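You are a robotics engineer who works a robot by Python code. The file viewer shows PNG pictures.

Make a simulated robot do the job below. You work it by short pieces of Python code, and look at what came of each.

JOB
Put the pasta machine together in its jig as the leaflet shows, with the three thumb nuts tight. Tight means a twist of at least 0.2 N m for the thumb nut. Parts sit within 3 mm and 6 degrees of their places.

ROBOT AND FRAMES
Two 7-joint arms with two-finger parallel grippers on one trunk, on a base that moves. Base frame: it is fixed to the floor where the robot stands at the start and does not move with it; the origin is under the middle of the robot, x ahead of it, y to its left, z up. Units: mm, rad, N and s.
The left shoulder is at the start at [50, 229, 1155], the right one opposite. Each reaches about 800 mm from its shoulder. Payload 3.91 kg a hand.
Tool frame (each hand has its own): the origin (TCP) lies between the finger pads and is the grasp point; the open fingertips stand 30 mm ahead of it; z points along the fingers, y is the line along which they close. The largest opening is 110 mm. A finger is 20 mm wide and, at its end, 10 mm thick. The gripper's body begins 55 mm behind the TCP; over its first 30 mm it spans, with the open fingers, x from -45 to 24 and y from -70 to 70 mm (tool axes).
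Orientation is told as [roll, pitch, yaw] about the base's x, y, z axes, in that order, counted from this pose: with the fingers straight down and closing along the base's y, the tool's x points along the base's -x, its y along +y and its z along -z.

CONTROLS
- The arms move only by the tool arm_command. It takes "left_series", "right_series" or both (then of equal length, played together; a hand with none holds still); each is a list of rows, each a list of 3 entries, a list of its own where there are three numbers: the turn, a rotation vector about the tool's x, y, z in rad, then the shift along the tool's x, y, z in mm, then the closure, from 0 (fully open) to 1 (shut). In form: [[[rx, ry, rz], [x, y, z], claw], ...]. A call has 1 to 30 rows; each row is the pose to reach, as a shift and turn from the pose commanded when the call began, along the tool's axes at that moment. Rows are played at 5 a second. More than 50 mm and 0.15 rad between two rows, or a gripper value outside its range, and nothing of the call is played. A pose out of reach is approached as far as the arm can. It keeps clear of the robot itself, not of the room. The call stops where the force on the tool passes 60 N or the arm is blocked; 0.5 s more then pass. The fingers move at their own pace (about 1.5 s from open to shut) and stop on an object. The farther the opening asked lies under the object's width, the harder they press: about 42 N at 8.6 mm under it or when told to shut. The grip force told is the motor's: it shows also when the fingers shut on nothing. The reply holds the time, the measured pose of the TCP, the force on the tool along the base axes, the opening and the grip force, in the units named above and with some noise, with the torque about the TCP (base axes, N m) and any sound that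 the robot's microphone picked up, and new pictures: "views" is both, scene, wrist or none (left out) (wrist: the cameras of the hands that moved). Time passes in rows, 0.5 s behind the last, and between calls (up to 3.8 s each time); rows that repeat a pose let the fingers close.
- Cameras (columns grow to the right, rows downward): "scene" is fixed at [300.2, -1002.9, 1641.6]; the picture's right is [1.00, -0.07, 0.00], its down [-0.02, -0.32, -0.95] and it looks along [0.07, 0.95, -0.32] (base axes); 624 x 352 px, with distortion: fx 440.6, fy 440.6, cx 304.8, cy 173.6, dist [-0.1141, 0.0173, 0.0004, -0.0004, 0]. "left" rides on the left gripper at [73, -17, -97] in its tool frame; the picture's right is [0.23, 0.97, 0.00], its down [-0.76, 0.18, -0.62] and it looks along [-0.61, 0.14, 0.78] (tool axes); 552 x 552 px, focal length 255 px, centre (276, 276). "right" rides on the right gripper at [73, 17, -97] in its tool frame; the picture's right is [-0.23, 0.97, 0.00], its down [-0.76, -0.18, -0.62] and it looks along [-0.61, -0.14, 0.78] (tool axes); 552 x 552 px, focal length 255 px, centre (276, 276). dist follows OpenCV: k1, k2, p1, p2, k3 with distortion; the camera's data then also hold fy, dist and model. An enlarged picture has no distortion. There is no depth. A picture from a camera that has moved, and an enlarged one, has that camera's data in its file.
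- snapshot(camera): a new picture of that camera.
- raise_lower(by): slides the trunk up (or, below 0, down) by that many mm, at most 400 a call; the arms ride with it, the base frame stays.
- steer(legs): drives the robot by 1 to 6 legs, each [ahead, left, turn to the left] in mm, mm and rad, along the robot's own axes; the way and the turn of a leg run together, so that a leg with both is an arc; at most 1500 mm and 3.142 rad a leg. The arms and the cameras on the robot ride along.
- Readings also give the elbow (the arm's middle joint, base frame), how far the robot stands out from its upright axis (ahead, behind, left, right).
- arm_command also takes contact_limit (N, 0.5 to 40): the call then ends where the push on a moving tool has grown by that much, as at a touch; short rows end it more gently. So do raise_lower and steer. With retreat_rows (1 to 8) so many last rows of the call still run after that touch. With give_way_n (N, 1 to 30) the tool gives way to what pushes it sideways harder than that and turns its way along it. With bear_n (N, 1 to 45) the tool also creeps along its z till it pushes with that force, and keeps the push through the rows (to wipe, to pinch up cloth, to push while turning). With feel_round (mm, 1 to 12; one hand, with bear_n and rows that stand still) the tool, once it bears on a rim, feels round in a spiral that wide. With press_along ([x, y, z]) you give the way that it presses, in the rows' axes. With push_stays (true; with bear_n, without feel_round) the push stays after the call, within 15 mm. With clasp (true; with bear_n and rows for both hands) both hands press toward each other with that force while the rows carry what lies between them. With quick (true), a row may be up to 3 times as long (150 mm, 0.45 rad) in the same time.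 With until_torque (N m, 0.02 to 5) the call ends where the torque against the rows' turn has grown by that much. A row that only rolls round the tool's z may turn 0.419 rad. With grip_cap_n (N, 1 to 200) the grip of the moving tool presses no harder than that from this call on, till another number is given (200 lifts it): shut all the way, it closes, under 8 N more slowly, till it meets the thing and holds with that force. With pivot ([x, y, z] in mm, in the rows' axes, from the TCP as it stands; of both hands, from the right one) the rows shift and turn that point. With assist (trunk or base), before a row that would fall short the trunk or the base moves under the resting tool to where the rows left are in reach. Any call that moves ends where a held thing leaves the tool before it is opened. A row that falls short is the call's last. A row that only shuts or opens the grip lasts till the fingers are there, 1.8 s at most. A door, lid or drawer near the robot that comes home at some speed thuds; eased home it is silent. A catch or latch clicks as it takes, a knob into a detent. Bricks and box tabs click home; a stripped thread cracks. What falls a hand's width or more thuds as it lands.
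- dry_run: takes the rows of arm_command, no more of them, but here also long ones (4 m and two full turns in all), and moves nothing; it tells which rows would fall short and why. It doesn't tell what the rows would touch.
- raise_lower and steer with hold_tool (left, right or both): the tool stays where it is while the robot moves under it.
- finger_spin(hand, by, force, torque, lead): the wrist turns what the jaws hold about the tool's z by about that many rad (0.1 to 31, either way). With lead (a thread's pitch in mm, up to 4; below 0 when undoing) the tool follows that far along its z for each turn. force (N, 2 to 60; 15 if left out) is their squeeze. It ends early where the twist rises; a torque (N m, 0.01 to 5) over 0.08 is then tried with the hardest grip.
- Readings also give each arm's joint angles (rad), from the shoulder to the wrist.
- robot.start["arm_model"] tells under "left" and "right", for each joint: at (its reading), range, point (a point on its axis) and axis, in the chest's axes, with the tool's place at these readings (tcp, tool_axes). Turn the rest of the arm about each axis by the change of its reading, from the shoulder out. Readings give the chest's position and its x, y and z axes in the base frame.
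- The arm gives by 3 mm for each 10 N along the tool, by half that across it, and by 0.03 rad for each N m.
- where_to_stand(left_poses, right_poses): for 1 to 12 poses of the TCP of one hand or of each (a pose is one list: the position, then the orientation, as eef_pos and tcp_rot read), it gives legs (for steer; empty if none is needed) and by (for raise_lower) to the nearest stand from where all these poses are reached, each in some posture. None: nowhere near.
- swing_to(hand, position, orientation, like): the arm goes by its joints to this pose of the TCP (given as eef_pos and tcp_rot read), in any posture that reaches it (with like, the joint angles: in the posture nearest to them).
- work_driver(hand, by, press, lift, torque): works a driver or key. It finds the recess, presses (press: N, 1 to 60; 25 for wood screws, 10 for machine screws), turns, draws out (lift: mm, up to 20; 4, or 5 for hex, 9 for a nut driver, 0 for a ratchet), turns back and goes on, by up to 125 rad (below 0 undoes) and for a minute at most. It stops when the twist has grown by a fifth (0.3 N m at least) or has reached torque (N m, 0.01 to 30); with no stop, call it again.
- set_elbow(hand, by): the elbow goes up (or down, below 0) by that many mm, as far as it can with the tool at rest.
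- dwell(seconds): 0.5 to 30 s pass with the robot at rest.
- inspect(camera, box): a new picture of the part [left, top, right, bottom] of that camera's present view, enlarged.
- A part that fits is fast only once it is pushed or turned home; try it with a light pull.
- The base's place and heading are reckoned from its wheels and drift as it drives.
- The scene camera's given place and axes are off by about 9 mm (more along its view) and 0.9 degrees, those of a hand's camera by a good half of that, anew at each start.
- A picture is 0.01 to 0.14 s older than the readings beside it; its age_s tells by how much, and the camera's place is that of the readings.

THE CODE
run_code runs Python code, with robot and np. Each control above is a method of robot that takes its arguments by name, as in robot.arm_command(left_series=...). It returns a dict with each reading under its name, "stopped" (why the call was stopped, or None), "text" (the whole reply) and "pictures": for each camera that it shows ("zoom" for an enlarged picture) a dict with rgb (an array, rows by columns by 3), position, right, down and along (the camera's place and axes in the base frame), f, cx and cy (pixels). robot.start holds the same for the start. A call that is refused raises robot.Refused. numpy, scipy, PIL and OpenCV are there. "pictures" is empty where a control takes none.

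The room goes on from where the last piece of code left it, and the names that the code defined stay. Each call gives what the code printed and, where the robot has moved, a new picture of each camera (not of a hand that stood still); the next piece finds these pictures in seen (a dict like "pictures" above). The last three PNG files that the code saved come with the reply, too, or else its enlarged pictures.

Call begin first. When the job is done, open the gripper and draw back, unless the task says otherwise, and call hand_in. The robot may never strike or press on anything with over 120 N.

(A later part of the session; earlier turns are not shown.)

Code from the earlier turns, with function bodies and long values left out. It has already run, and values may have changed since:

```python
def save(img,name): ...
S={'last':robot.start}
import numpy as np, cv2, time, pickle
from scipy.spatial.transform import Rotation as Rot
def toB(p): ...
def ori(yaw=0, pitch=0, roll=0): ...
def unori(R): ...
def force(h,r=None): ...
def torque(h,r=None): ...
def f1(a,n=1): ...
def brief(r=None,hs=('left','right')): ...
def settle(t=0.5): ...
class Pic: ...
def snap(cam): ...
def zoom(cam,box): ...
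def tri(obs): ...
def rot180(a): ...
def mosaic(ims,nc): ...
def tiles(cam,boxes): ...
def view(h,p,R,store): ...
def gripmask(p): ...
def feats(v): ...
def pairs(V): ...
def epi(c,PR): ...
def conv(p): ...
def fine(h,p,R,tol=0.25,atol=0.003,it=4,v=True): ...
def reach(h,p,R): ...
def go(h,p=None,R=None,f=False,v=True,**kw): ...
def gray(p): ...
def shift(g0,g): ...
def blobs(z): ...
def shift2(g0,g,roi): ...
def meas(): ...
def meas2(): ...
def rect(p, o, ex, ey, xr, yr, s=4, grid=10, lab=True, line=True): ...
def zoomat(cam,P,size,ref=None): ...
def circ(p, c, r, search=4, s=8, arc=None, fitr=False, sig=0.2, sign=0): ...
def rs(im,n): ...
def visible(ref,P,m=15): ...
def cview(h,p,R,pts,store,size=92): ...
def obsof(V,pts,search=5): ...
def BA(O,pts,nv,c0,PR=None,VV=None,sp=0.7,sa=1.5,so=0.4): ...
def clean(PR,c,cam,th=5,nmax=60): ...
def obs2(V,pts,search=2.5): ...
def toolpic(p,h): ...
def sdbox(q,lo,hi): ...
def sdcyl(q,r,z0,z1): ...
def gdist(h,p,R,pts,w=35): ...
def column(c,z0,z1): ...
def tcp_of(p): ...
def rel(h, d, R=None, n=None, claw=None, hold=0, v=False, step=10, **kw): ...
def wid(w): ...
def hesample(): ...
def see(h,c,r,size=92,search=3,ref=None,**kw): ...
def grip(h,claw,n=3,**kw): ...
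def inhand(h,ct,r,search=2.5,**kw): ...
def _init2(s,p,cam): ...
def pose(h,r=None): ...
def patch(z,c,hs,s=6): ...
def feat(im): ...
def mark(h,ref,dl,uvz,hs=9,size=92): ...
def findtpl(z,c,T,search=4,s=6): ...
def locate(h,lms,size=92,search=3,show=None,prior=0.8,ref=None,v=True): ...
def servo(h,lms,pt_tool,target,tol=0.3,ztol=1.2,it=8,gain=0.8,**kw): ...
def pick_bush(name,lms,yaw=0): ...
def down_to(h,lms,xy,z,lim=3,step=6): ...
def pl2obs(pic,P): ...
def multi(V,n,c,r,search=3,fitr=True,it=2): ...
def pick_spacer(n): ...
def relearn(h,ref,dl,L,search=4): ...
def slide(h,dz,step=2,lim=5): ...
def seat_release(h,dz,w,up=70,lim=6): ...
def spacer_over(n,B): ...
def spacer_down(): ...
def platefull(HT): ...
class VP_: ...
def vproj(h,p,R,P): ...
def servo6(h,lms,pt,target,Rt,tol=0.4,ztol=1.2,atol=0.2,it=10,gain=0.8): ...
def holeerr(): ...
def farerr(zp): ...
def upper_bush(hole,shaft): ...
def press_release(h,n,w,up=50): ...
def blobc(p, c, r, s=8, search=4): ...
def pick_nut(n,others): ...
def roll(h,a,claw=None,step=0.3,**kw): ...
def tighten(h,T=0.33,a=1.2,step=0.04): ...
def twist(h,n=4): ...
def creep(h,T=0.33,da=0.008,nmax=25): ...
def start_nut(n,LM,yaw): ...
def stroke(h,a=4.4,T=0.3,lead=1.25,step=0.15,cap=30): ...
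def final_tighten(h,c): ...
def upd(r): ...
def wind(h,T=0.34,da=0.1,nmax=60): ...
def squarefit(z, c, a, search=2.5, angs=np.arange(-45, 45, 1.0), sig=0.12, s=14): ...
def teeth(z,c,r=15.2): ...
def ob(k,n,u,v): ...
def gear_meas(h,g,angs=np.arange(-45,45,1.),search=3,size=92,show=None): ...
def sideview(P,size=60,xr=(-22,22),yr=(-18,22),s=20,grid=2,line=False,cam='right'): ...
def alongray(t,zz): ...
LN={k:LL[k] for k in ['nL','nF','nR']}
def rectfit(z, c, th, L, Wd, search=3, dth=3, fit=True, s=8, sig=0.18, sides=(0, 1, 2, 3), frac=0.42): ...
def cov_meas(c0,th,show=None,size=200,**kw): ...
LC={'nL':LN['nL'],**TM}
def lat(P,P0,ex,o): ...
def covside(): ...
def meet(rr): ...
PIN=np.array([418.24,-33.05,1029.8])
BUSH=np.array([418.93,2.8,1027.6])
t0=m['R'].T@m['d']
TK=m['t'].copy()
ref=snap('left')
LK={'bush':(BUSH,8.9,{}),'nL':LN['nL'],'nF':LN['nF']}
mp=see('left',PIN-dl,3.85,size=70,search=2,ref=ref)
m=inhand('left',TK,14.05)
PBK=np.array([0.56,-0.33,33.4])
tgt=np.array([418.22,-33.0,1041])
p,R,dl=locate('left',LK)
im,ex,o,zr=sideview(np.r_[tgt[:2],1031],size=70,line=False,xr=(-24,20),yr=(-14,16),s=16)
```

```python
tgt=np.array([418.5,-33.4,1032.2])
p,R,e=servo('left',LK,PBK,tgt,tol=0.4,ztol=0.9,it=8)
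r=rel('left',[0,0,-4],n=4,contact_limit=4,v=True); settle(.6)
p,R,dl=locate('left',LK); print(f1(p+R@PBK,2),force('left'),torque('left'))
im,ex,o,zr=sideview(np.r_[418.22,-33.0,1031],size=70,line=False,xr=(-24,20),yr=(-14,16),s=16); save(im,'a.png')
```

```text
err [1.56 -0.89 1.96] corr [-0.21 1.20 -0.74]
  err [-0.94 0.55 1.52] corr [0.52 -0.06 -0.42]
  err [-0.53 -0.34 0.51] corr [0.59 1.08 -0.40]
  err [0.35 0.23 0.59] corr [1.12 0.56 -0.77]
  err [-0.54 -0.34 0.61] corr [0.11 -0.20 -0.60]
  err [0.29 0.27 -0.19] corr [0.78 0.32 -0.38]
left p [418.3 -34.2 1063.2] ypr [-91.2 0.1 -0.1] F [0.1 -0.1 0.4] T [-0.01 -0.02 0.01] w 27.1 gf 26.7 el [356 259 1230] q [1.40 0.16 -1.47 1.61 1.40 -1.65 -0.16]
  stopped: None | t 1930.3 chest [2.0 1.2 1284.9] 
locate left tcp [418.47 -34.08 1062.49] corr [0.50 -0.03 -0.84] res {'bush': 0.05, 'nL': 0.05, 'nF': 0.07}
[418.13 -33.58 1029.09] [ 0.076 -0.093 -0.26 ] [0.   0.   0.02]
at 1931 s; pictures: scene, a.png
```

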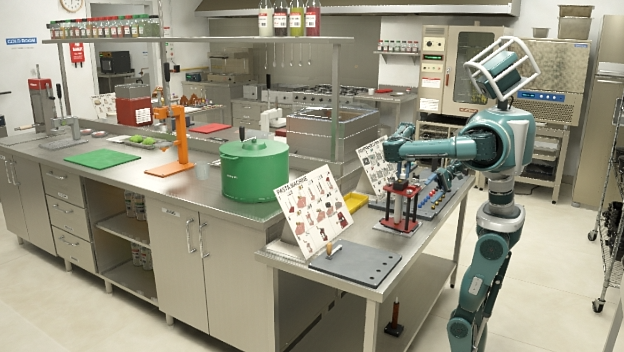

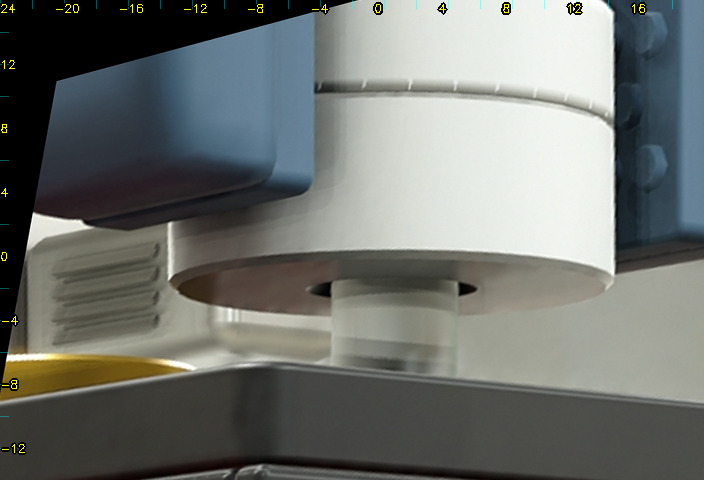

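```python
r=rel('left',[0.1,0,-9.5],n=10,contact_limit=6,v=True); settle(.6)
p,R,dl=locate('left',LK); print(f1(p+R@PBK,2),force('left'),torque('left'))
im,ex,o,zr=sideview(np.r_[418.22,-33.0,1031],size=70,line=False,xr=(-24,20),yr=(-14,16),s=16); save(im,'a.png')
```

```text
EXTRA {'heard': 'snap'}
left p [419.1 -35.3 1055.6] ypr [-91.2 -0.1 -0.2] F [-1.1 2.4 -2.8] T [0.09 0.06 0.02] w 27.1 gf 26.5 el [356 258 1231] q [1.38 0.16 -1.48 1.60 1.39 -1.64 -0.16]
  stopped: stopped in row 10 (left hand): the force on the tool changed by as much as was asked; the commanded pose now lies on the row's line, as far along as the tool got | t 1933.7 chest [1.9 1.5 1284.7] {'heard': 'snap', 'stopped in row 10 (left hand)': "the force on the tool changed by as much as was asked; the commanded pose now lies on the row's line, as far along as the tool got"}
locate left tcp [418.80 -34.30 1054.93] corr [-0.68 1.64 -0.18] res {'bush': 0.02, 'nL': 0.13, 'nF': 0.07}
[418.37 -33.76 1021.53] [-1.414  2.217 -2.11 ] [0.039 0.032 0.01 ]
at 1934 s; pictures: scene, left, a.png
```

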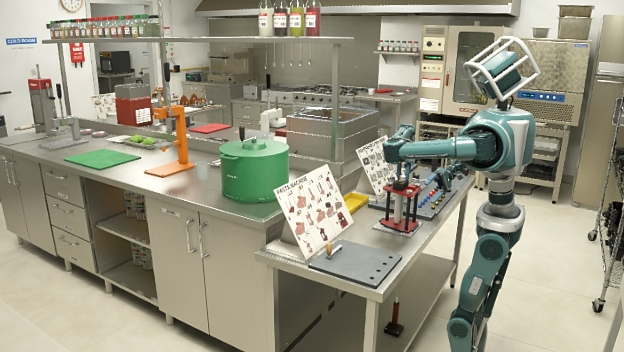

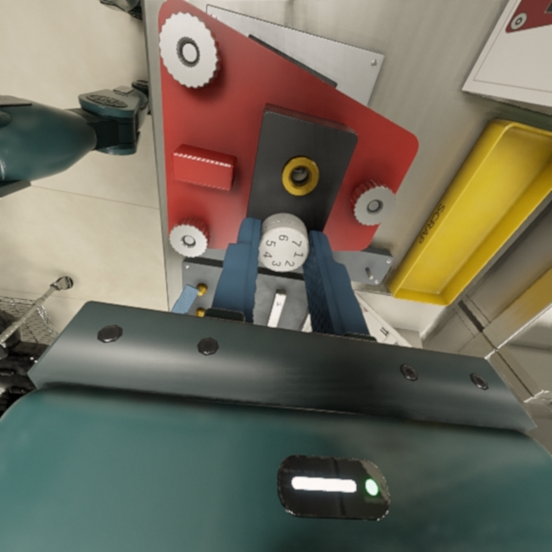

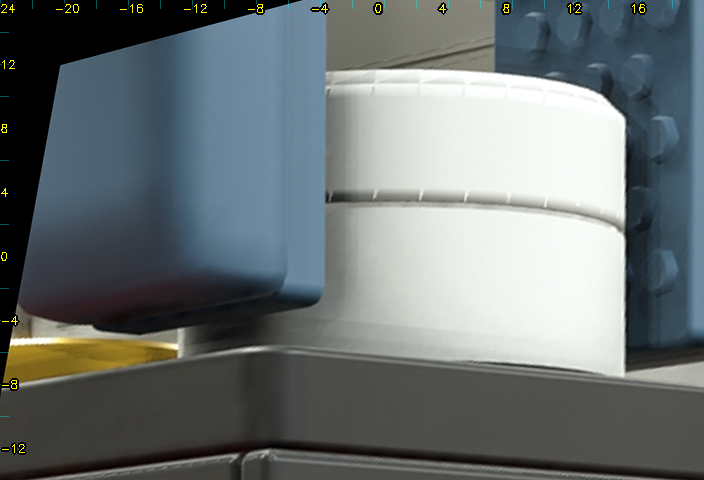

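```python
press_release('left',8,38,up=60)
go('left',[420,100,1135],ori(-90),claw=wid(50),v=False)
go('left',[480,360,1060],ori(-45),v=False)
CR=[]
pts={'hub':([525.7,351.8,829.6],0),'handle':([525.3,445,865],0),'mid':([525.5,400,835],0)}
cview('left',[525,335,960],ori(-90),pts,CR,size=92)
CR[-1]['all']=zoomat('left',[525.5,400,835],220,CR[-1]['ref'])
cview('left',[470,400,935],ori(0,25),pts,CR,size=92)
CR[-1]['all']=zoomat('left',[525.5,400,835],220,CR[-1]['ref'])
cview('left',[515,400,950],ori(0,0),pts,CR,size=92)
CR[-1]['all']=zoomat('left',[525.5,400,835],220,CR[-1]['ref'])
save(np.vstack([np.hstack([rs(d[n].rgb,400) if n in d else np.zeros((400,400,3),np.uint8) for n in ['all','hub','mid','handle']]) for d in CR]),'a.png')
```

```text
left p [419.1 -35.3 1055.5] ypr [-91.0 -0.1 -0.1] F [-1.6 3.6 7.5] T [0.15 0.13 0.01] w 27.1 gf 27.1 el [355 259 1227] q [1.38 0.16 -1.48 1.60 1.39 -1.64 -0.16]
  stopped: None | t 1935.7 chest [1.4 0.9 1285.9] 
left p [419.3 -34.6 1057.3] ypr [-91.0 -0.0 -0.2] F [0.2 0.0 0.1] T [-0.01 -0.01 0.01] w 38.2 gf 0.1 el [357 257 1230] q [1.39 0.16 -1.47 1.60 1.39 -1.65 -0.16]
  stopped: None | t 1938.4 chest [1.2 0.9 1284.1] 
left p [420.6 -33.7 1110.8] ypr [-91.0 -0.1 -0.2] F [-0.6 0.4 0.4] T [-0.01 0.00 -0.07] w 38.2 gf 0.0 el [361 255 1255] q [1.46 0.15 -1.40 1.61 1.47 -1.74 -0.15]
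  stopped: None | t 1942.0 chest [1.3 0.9 1284.1] 
[528.3 333.2 959.4] [-90.1 -0.5 0.2] ['hub', 'mid']
[469.4 400.5 933.6] [0.1 24.8 -0.3] ['hub', 'handle', 'mid']
[513.4 400.3 950.2] [0.0 0.3 -0.0] ['hub', 'handle', 'mid']
at 1956 s; pictures: scene, left, a.png
```

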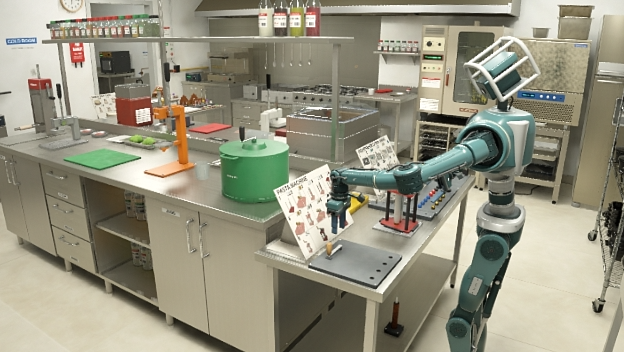

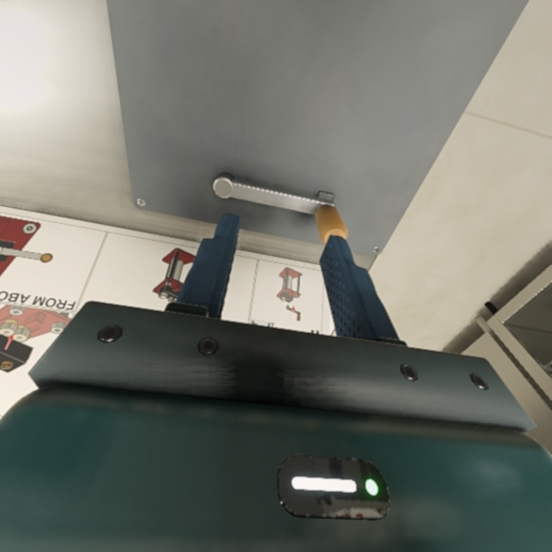

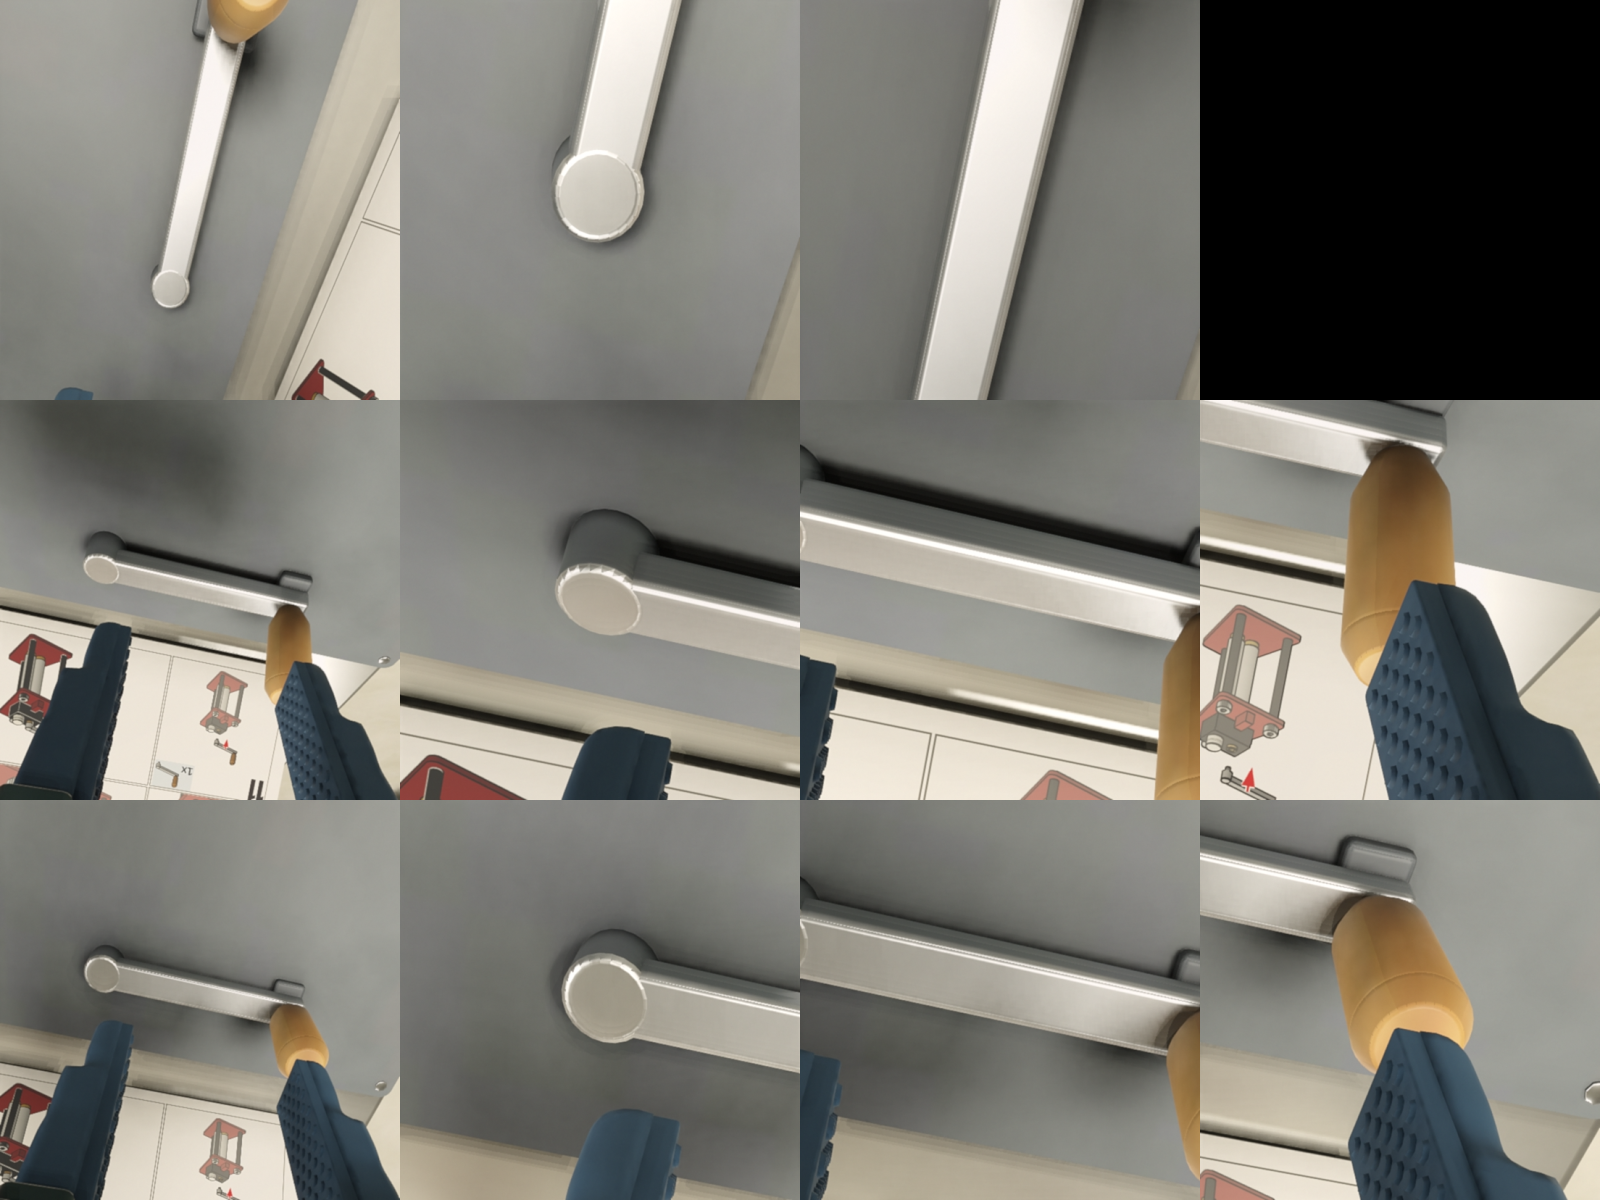

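```python
obs=[]
for d in CR:
    cc,rr,v,ov=circ(d['hub'],[525.7,351.8,829.6],7.6,search=3,fitr=True); print(f1(cc,2),round(rr,2)); obs.append((d['hub'],*d['hub'].proj(cc)))
HUB,res=tri(obs); print(HUB,res)
z=CR[0]['all']
a=rect(z,[HUB[0],HUB[1],829.0],[0,-1,0],[1,0,0],(-110,15),(-18,18),s=10,grid=5)
z=CR[1]['all']
b=rect(z,[HUB[0]-6,HUB[1],815.8],[0,-1,0],[0,0,1],(-110,15),(-10,30),s=10,grid=5,line=False)
save(np.vstack([a,b]),'a.png')
```

```text
[525.62 353.08 829.60] 8.6
[526.38 352.12 829.60] 8.35
[526.02 352.72 829.60] 8.45
[525.666 352.743 830.218] [0.476 0.514 0.111]
at 1956 s; pictures: a.png
```

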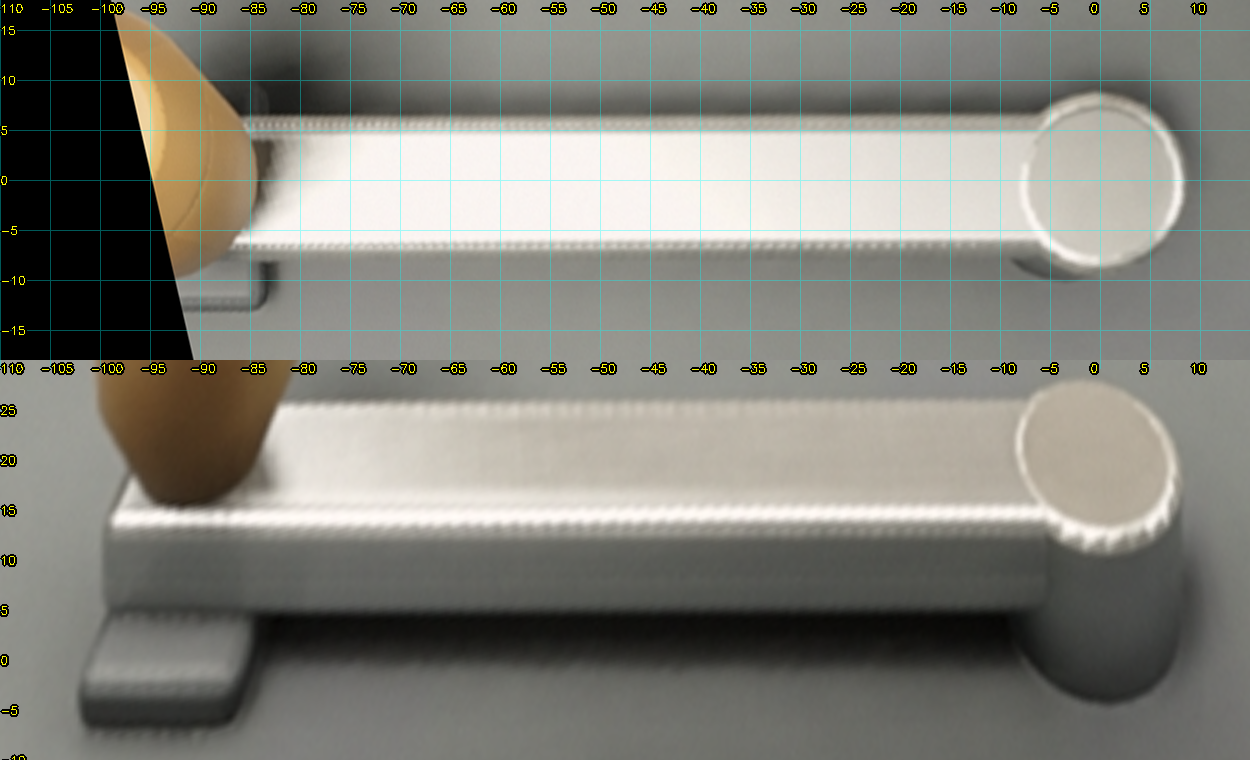

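```python
HUB=np.array([525.7,352.7,830.2])
go('left',[515,380,965],ori(-60),claw=wid(34),v=False)
go('left',[525.7,373.7,905],ori(-90),claw=wid(34),v=False); settle(.8)
m=see('left',HUB,8.45); print(f1(m['c'],2),f1(m['d'],2))
rel('left',[m['d'][0],m['d'][1]+21,872-m['p'][2]],step=6,contact_limit=4); settle(.6)
m=see('left',m['c'],8.45); print(f1(m['c'],2),f1(m['d'],2))
rel('left',[m['d'][0]*.8,(m['d'][1]+21)*.8,849.8-m['p'][2]],step=4,contact_limit=4,v=True); settle(.6)
m=see('left',m['c'],8.45); print(f1(m['c'],2),f1(m['d'],2),f1(unori(m['R']),2))
save(np.hstack([m['z'].rgb,rs(m['ov'],552)]),'a.png')
```

```text
[526.34 351.14 830.20] [0.84 -22.30 -74.01]
[527.06 352.42 830.20] [0.79 -20.99 -41.76]
left p [525.4 372.1 850.4] ypr [-89.6 0.1 0.1] F [0.7 0.3 -0.1] T [0.03 -0.00 0.00] w 34.1 gf 0.0 el [254 431 1160] q [1.02 0.77 -1.42 1.03 1.35 -1.16 -1.28]
  stopped: None | t 1964.2 chest [0.9 1.5 1285.0] 
[525.62 352.14 830.20] [1.14 -20.52 -19.57] [-89.59 0.10 -0.17]
at 1965 s; pictures: scene, left, a.png
```

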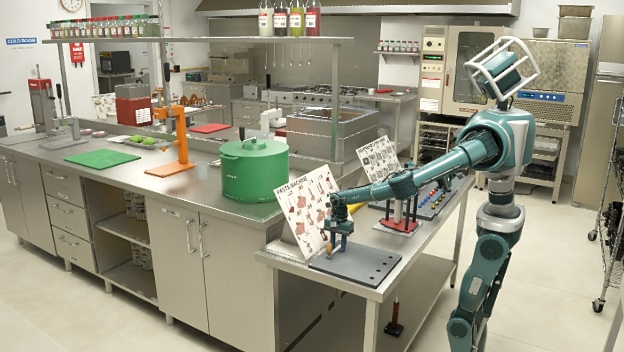

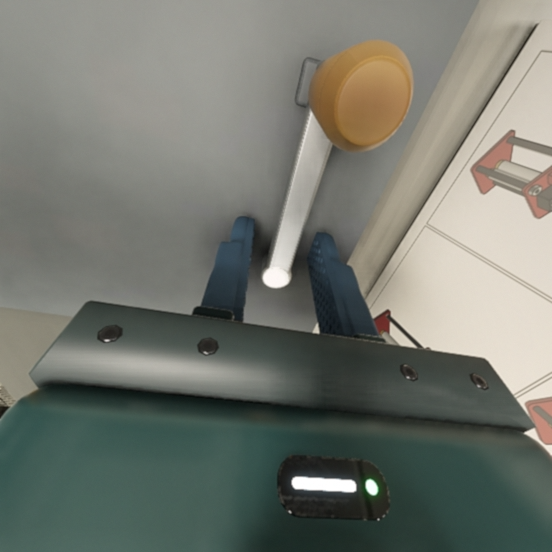

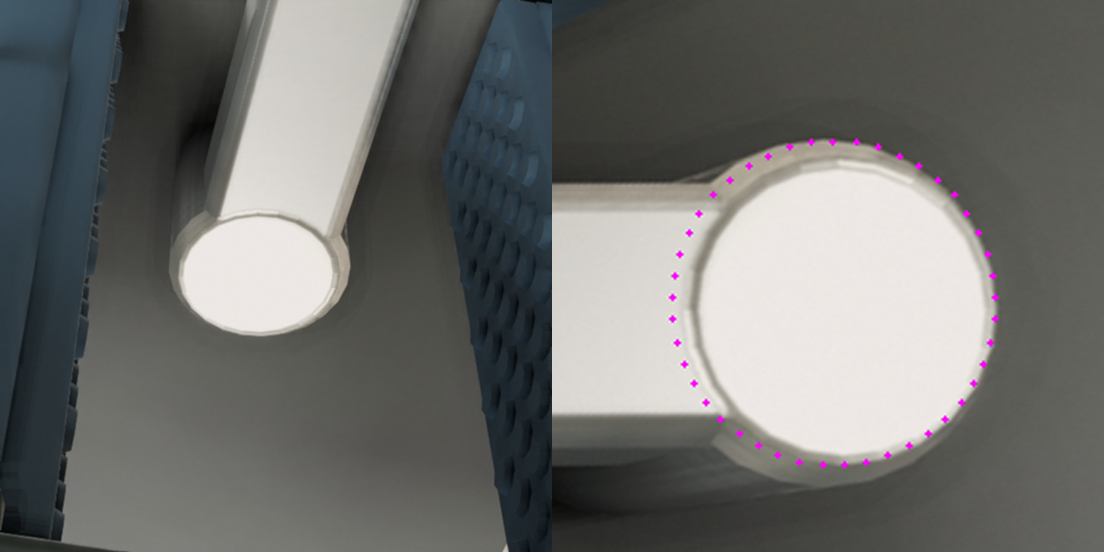

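```python
dR=ori(-90)@pose('left')[1].T
rel('left',[1.1,0,0],R=Rot.from_euler('z',-0.35,degrees=True).as_matrix(),n=3,hold=1); settle(.5)
HT=np.array([525.7,352.3,830.9])
m=see('left',HT,7.4,fitr=True,search=2); print(f1(m['c'],2),f1(m['d'],2),m['r'],f1(unori(m['R']),2))
grip('left',1.0,n=9,grip_cap_n=42)
m=see('left',m['c'],m['r'],search=2); t0=m['R'].T@m['d']; print(f1(t0,2),f1(unori(m['R']),2)); RH=m['r']; a=rs(m['ov'],552)
r=rel('left',[0,0,24],step=2.5,contact_limit=8,v=True)
if not r['stopped']:
    r=rel('left',[0,0,50],step=8,v=True)
settle(.6)
m=inhand('left',t0,RH,search=2)
save(np.hstack([a,rs(m['ov'],552)]),'a.png')
```

```text
[524.74 350.94 830.90] [-0.33 -20.82 -17.05] 7.6499999999999995 [-90.19 0.07 -0.13]
left p [526.1 374.0 849.6] ypr [-90.1 0.1 0.0] F [-0.1 -0.1 0.1] T [0.03 0.01 0.02] w 12.9 gf 41.6 el [256 429 1163] q [1.02 0.77 -1.42 1.03 1.35 -1.16 -1.29]
  stopped: None | t 1968.7 chest [0.9 1.5 1285.0] 
[-20.12 0.85 17.04] [-90.17 0.05 -0.13]
left p [527.3 373.3 872.1] ypr [-90.1 0.2 0.0] F [-0.0 -0.4 -1.3] T [-0.01 0.03 0.01] w 12.9 gf 41.9 el [251 438 1173] q [1.05 0.80 -1.41 1.09 1.35 -1.21 -1.27]
  stopped: None | t 1971.1 chest [0.9 1.5 1285.0] 
left p [527.0 372.7 923.3] ypr [-90.1 0.2 -0.1] F [-0.4 0.2 -1.7] T [-0.04 -0.02 -0.01] w 12.9 gf 41.9 el [248 454 1192] q [1.11 0.87 -1.38 1.22 1.35 -1.32 -1.22]
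  stopped: None | t 1972.9 chest [1.0 1.6 1285.0] 
in hand [-20.20 0.69 17.04] 0.67
at 1973 s; pictures: scene, left, a.png
```

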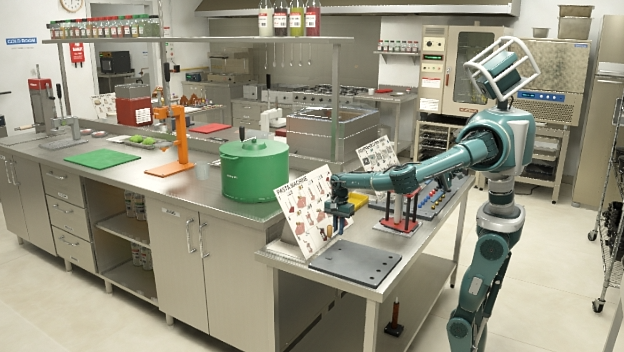

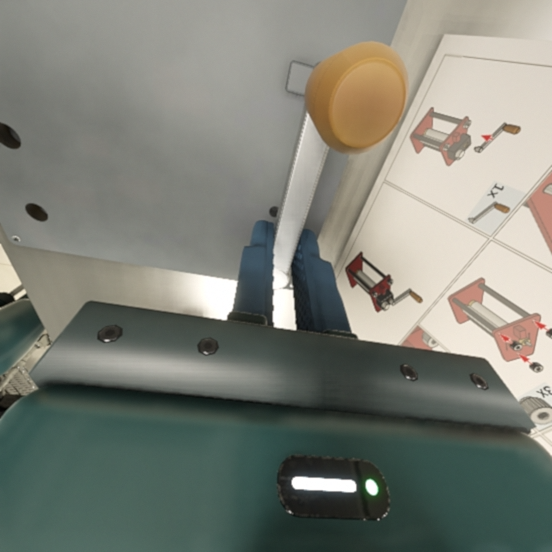

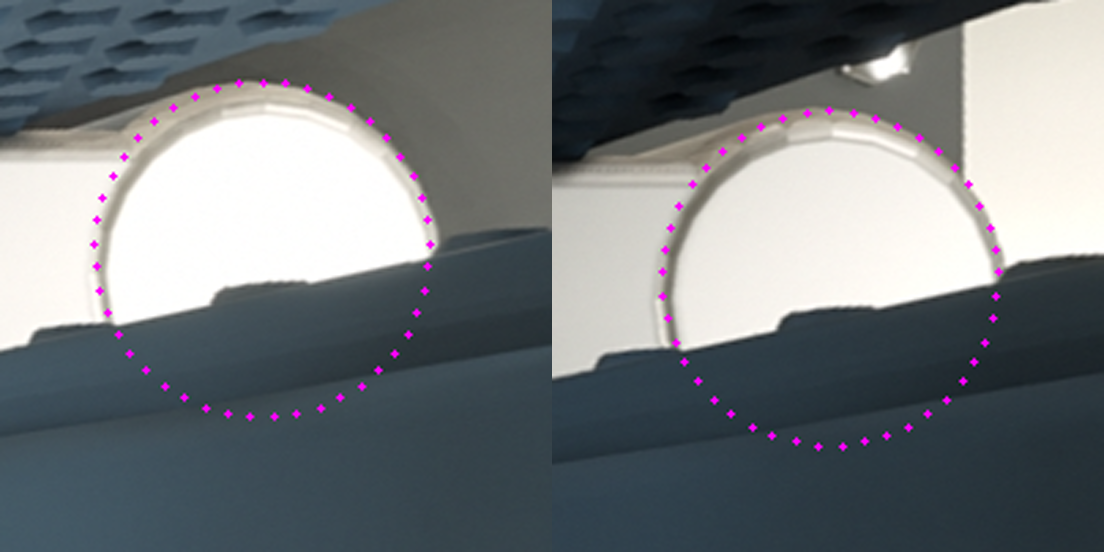

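```python
TH=np.array([-21.5,-0.3,18.0])
go('left',[490,350,1060],ori(-90),v=False)
go('left',[440,230,1130],ori(-90),v=False)
go('left',[420,80,1135],ori(-91),v=False)
go('left',[419.2,-30,1125],ori(-91)); settle(1.0)
ref=snap('left'); p,R,dl=locate('left',LK,ref=ref,show='b.png')
save(ref.rgb,'c.png')
go('left',[419.2,24.3,1100],ori(-91)); settle(1.0)
ref=snap('left'); p,R,dl=locate('left',LC,ref=ref); b=np.hstack(S['ims']); save(b,'b.png')
rr=snap('right'); save(np.hstack([ref.rgb,np.rot90(rr.rgb)]),'a.png')
```

```text
left p [422.2 -27.0 1125.4] ypr [-90.9 0.3 0.2] F [-0.1 -0.6 -0.8] T [0.03 -0.00 0.00] w 12.9 gf 42.4 el [362 265 1273] q [1.52 0.18 -1.42 1.63 1.52 -1.72 -0.14]
  stopped: None | t 1978.2 chest [2.6 1.1 1286.0] 
locate left tcp [420.36 -27.38 1124.91] corr [0.32 -0.51 -0.21] res {'bush': 0.06, 'nL': 0.02, 'nF': 0.06}
left p [420.3 24.5 1098.8] ypr [-91.3 -0.2 0.1] F [-1.4 -0.0 -0.6] T [-0.01 -0.01 -0.01] w 12.9 gf 41.8 el [347 312 1256] q [1.46 0.34 -1.43 1.76 1.48 -1.69 -0.18]
  stopped: None | t 1980.1 chest [2.6 0.5 1286.0] 
locate left tcp [418.69 23.56 1098.06] corr [-0.41 0.57 -0.28] res {'nL': 0.06, 't0': 0.13, 't1': 0.07}
at 1981 s; pictures: scene, left, c.png, b.png, a.png
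```

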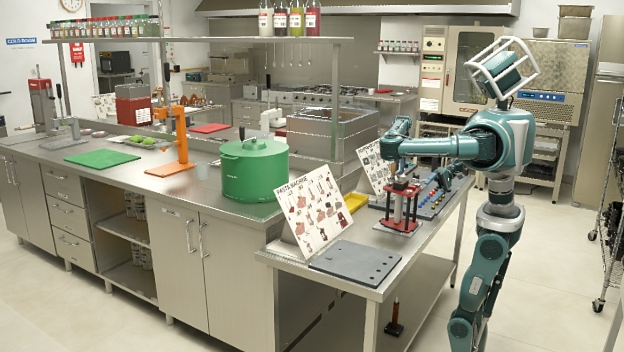

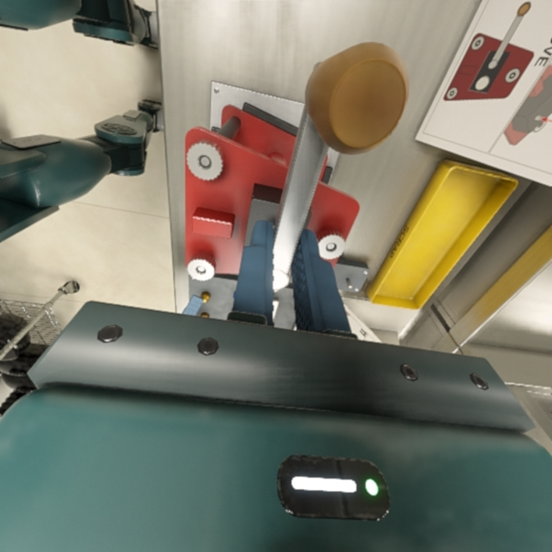

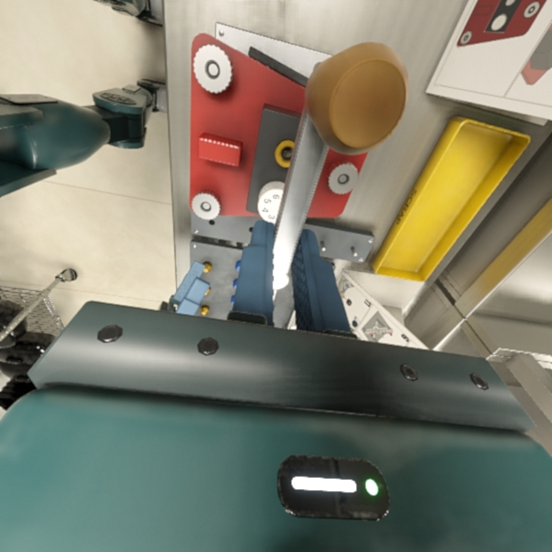

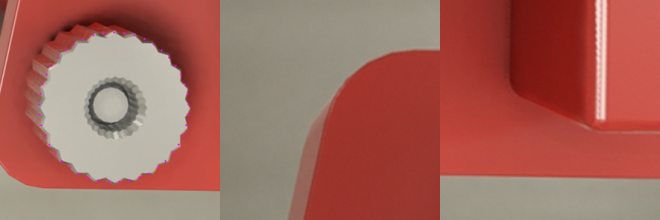

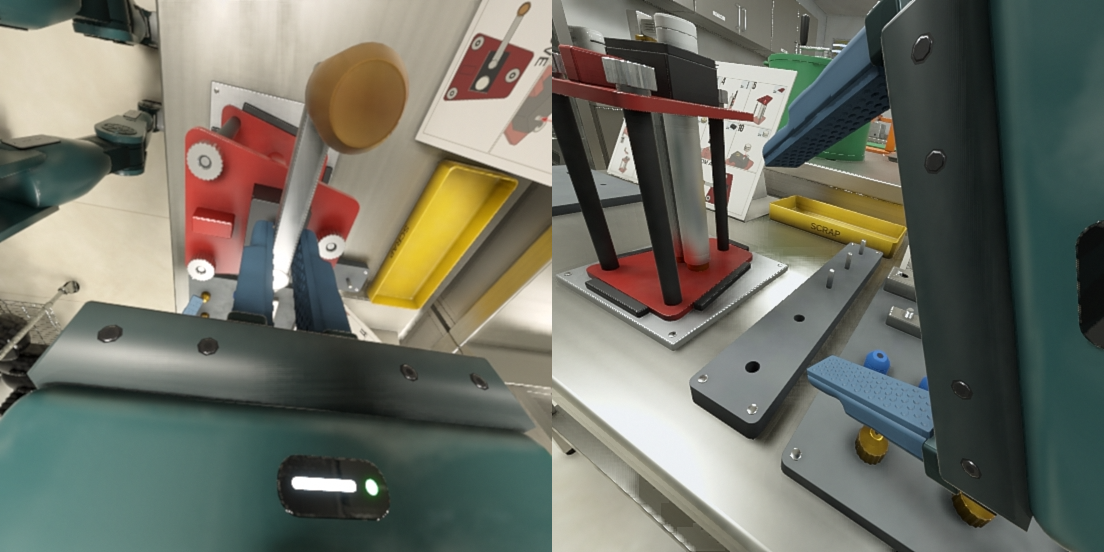

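```python
p,R=pose('right')
go('right',p+[-10,8,55],R); settle(1.0)
im,ex,o,zr=sideview(BUSH+[0,0,25],size=100,line=False,xr=(-40,30),yr=(-35,35),s=12,grid=5); save(im,'a.png'); print(ex,o)
p,R,dl=locate('left',LC); print(f1(p+R@TH,2))
```

```text
right p [318.8 -219.0 987.2] ypr [-25.0 0.1 60.0] F [0.3 -0.7 -0.2] T [0.01 -0.03 0.01] w 109.7 gf 0.1 el [3 -517 1174] q [-0.58 1.18 -0.01 2.19 -1.21 0.56 -2.80]
  stopped: None | t 1982.6 chest [2.1 0.6 1283.9] 
[ 0.793 -0.609  0.   ] [ 222.549 -252.811 1043.891]
locate left tcp [418.68 23.56 1098.05] corr [-0.42 0.56 -0.29] res {'nL': 0.06, 't0': 0.12, 't1': 0.06}
[417.84 2.12 1080.00]
at 1984 s; pictures: scene, right, a.png
```

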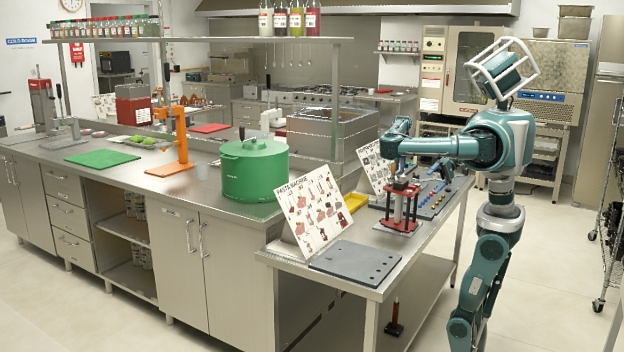

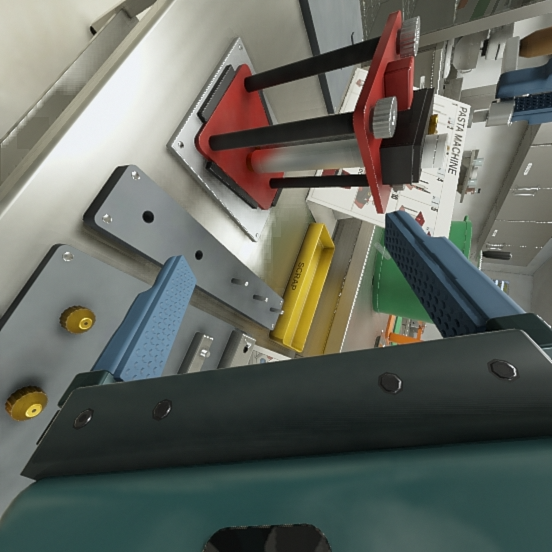

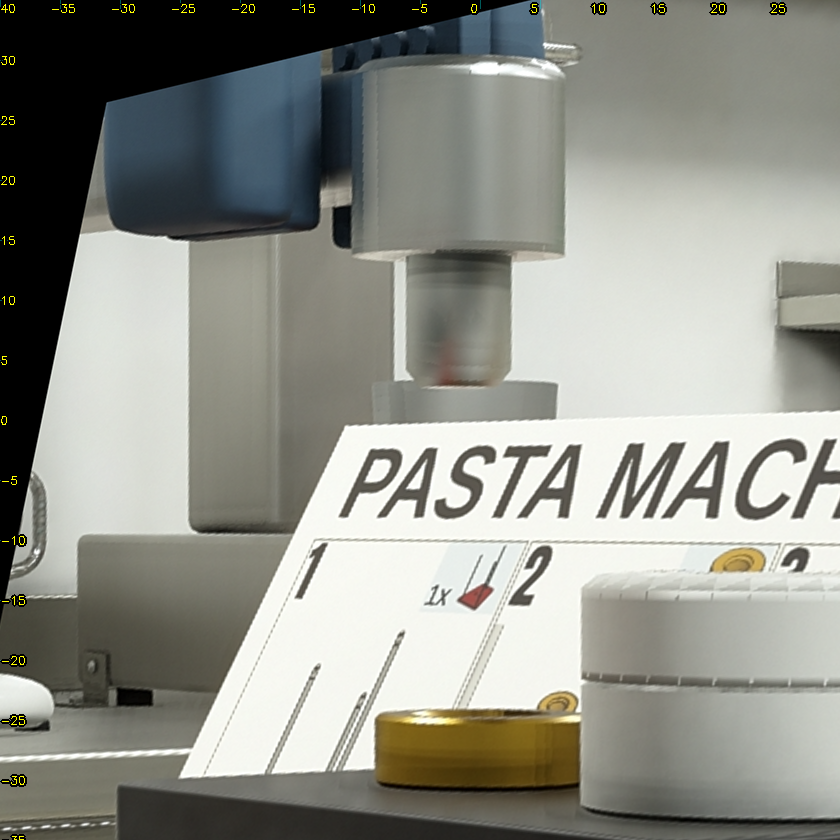

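```python
PEG=np.array([-19.25,-0.35,42.7]); tgt=np.r_[BUSH[:2],1036]
p,R,dl=locate('left',LC)
rel('left',tgt-(p+R@PEG),step=5,contact_limit=3); settle(.6)
tgt[2]=1030
p,R,e,ea=servo6('left',LC,PEG,tgt,ori(-90.9),tol=0.35,ztol=1.0,atol=0.4,it=8)
save(np.hstack(S['ims']),'b.png')
im,ex,o,zr=sideview(BUSH,size=60,line=True,xr=(-20,16),yr=(-8,22),s=22); save(im,'a.png')
```

```text
locate left tcp [418.68 23.56 1098.05] corr [-0.42 0.56 -0.29] res {'nL': 0.06, 't0': 0.12, 't1': 0.06}
  err [1.79 -0.12 -6.60] ang [-0.21 0.04 0.57] corr [-0.37 -0.35 -0.87]
  err [1.18 -0.27 0.38] ang [-0.20 0.07 -0.09] corr [-0.74 -0.37 -0.48]
  err [-0.62 -1.33 0.62] ang [-0.20 0.14 -0.07] corr [-0.62 -0.56 -0.45]
  err [0.88 1.52 -1.02] ang [-0.19 0.11 -0.13] corr [0.07 -0.28 -0.70]
  err [-0.16 -0.28 0.93] ang [-0.07 0.02 -0.09] corr [0.32 0.28 -0.82]
at 1991 s; pictures: scene, left, b.png, a.png
```

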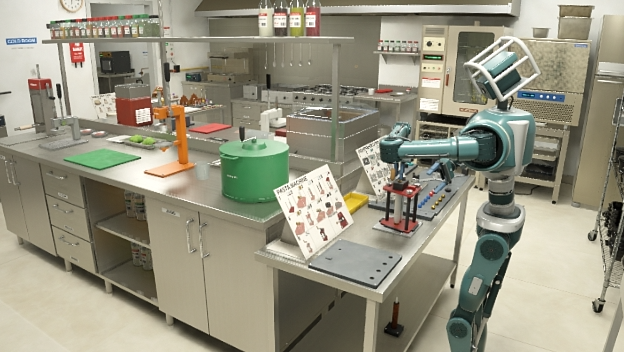

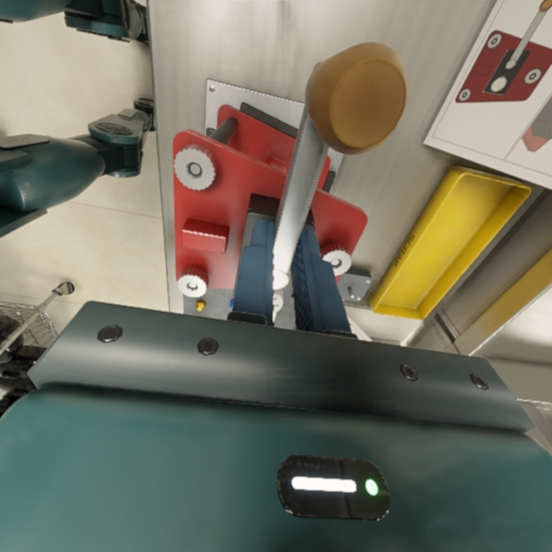

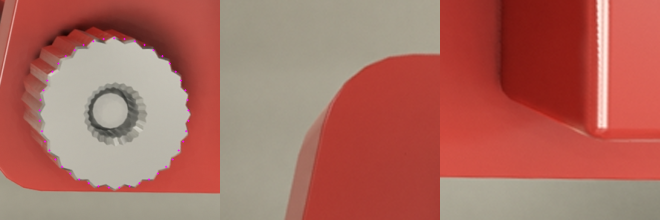

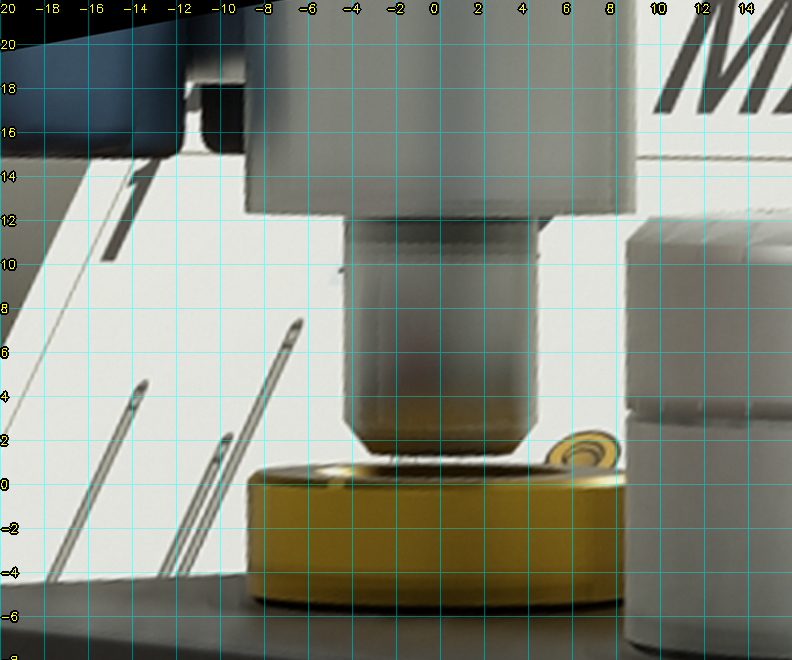

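```python
r=rel('left',[-0.1,-0.2,-5],n=5,contact_limit=5,v=True); settle(.5)
p,R,dl=locate('left',LC); print(f1(p+R@PEG-BUSH,2),force('left'),torque('left'))
if not r['stopped'] and force('left')[2]<2:
    r=rel('left',[0,0,-9],n=9,contact_limit=6,v=True); settle(.5)
    p,R,dl=locate('left',LC); print(f1(p+R@PEG-BUSH,2),force('left'),torque('left'))
im,ex,o,zr=sideview(BUSH,size=60,line=False,xr=(-20,16),yr=(-8,22),s=18); save(im,'a.png')
```

```text
left p [421.3 22.4 1067.1] ypr [-90.8 -0.2 0.1] F [0.4 0.2 -0.9] T [-0.02 -0.01 -0.02] w 12.9 gf 41.9 el [348 314 1244] q [1.43 0.34 -1.49 1.75 1.44 -1.63 -0.18]
  stopped: None | t 1992.4 chest [2.2 0.5 1283.9] 
locate left tcp [419.80 22.11 1067.66] corr [0.10 0.34 -0.47] res {'nL': 0.07, 't0': 0.15, 't1': 0.06}
[0.19 0.17 -2.69] [ 0.035 -0.01  -0.72 ] [-0.02   0.009  0.   ]
  EXTRA {'heard': 'snap'}
left p [419.1 22.2 1060.1] ypr [-90.8 -0.2 0.0] F [-0.1 -0.6 1.0] T [-0.07 0.06 -0.02] w 12.9 gf 41.7 el [347 315 1239] q [1.42 0.34 -1.50 1.75 1.43 -1.62 -0.18]
  stopped: stopped in row 9 (left hand): the force on the tool changed by as much as was asked; the commanded pose now lies on the row's line, as far along as the tool got | t 1995.5 chest [2.0 0.5 1283.8] {'heard': 'snap', 'stopped in row 9 (left hand)': "the force on the tool changed by as much as was asked; the commanded pose now lies on the row's line, as far along as the tool got"}
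locate left tcp [419.68 21.88 1060.27] corr [0.65 -0.09 -0.22] res {'nL': 0.13, 't0': 0.03, 't1': 0.1}
[0.08 0.02 -10.11] [ 0.787 -1.269 -0.73 ] [-0.05  -0.002  0.03 ]
at 1996 s; pictures: scene, left, a.png
```

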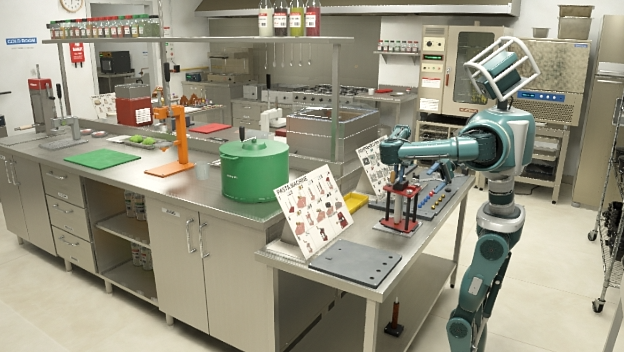

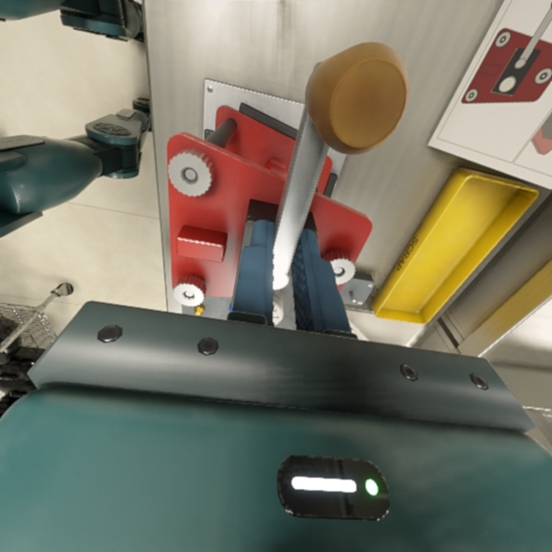

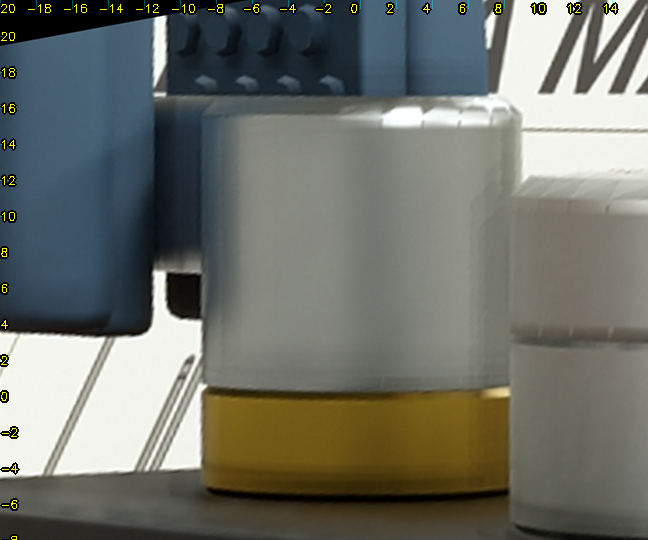

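```python
press_release('left',5,32,up=90)
go('left',[419,-25,1175],ori(-91),claw=0.0); settle(1.0)
ref=snap('left'); p,R,dl=locate('left',LN,ref=ref)
z=zoomat('left',np.array([419,15,1030])-dl,260,ref)
a=rect(z,np.array([418.93,2.8,1043.5])-dl,[0,-1,0],[1,0,0],(-120,75),(-75,70),s=5,grid=10,line=False)
save(a,'a.png')
zr=zoom('right',[300,0,552,252]); save(np.rot90(zr.rgb),'b.png')
```

```text
EXTRA {'heard': 'pop'}
left p [419.0 22.4 1060.0] ypr [-90.8 -0.2 0.1] F [0.7 -0.6 4.5] T [-0.03 0.01 0.05] w 12.9 gf 41.6 el [349 316 1237] q [1.42 0.34 -1.50 1.75 1.43 -1.62 -0.18]
  stopped: None | t 1997.4 chest [2.9 0.9 1282.6] {'heard': 'pop'}
left p [420.5 23.4 1062.2] ypr [-90.8 -0.2 0.0] F [0.1 0.2 0.3] T [0.04 -0.00 0.00] w 31.9 gf 0.1 el [348 313 1238] q [1.42 0.34 -1.49 1.75 1.43 -1.62 -0.18]
  stopped: None | t 1999.6 chest [3.1 0.9 1282.6] 
  EXTRA {'heard': 'thud, thud'}
left p [419.7 23.3 1150.2] ypr [-90.8 -0.2 0.1] F [0.0 0.1 0.2] T [0.00 0.03 0.02] w 31.9 gf 0.1 el [353 309 1282] q [1.55 0.33 -1.37 1.74 1.58 -1.77 -0.17]
  stopped: None | t 2003.6 chest [3.1 0.8 1282.6] {'heard': 'thud, thud'}
left p [421.2 -22.9 1174.1] ypr [-90.7 0.1 0.1] F [0.2 -0.6 0.8] T [0.00 0.01 0.00] w 82.9 gf 1.4 el [358 267 1314] q [1.68 0.19 -1.42 1.61 1.68 -1.74 -0.14]
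  stopped: None | t 2004.5 chest [2.3 -0.2 1276.8] 
locate left tcp [419.27 -22.27 1173.36] corr [0.24 0.01 0.78] res {'nL': 0.06, 'nF': 0.13, 'nR': 0.12}
at 2006 s; pictures: scene, left, a.png, b.png
```

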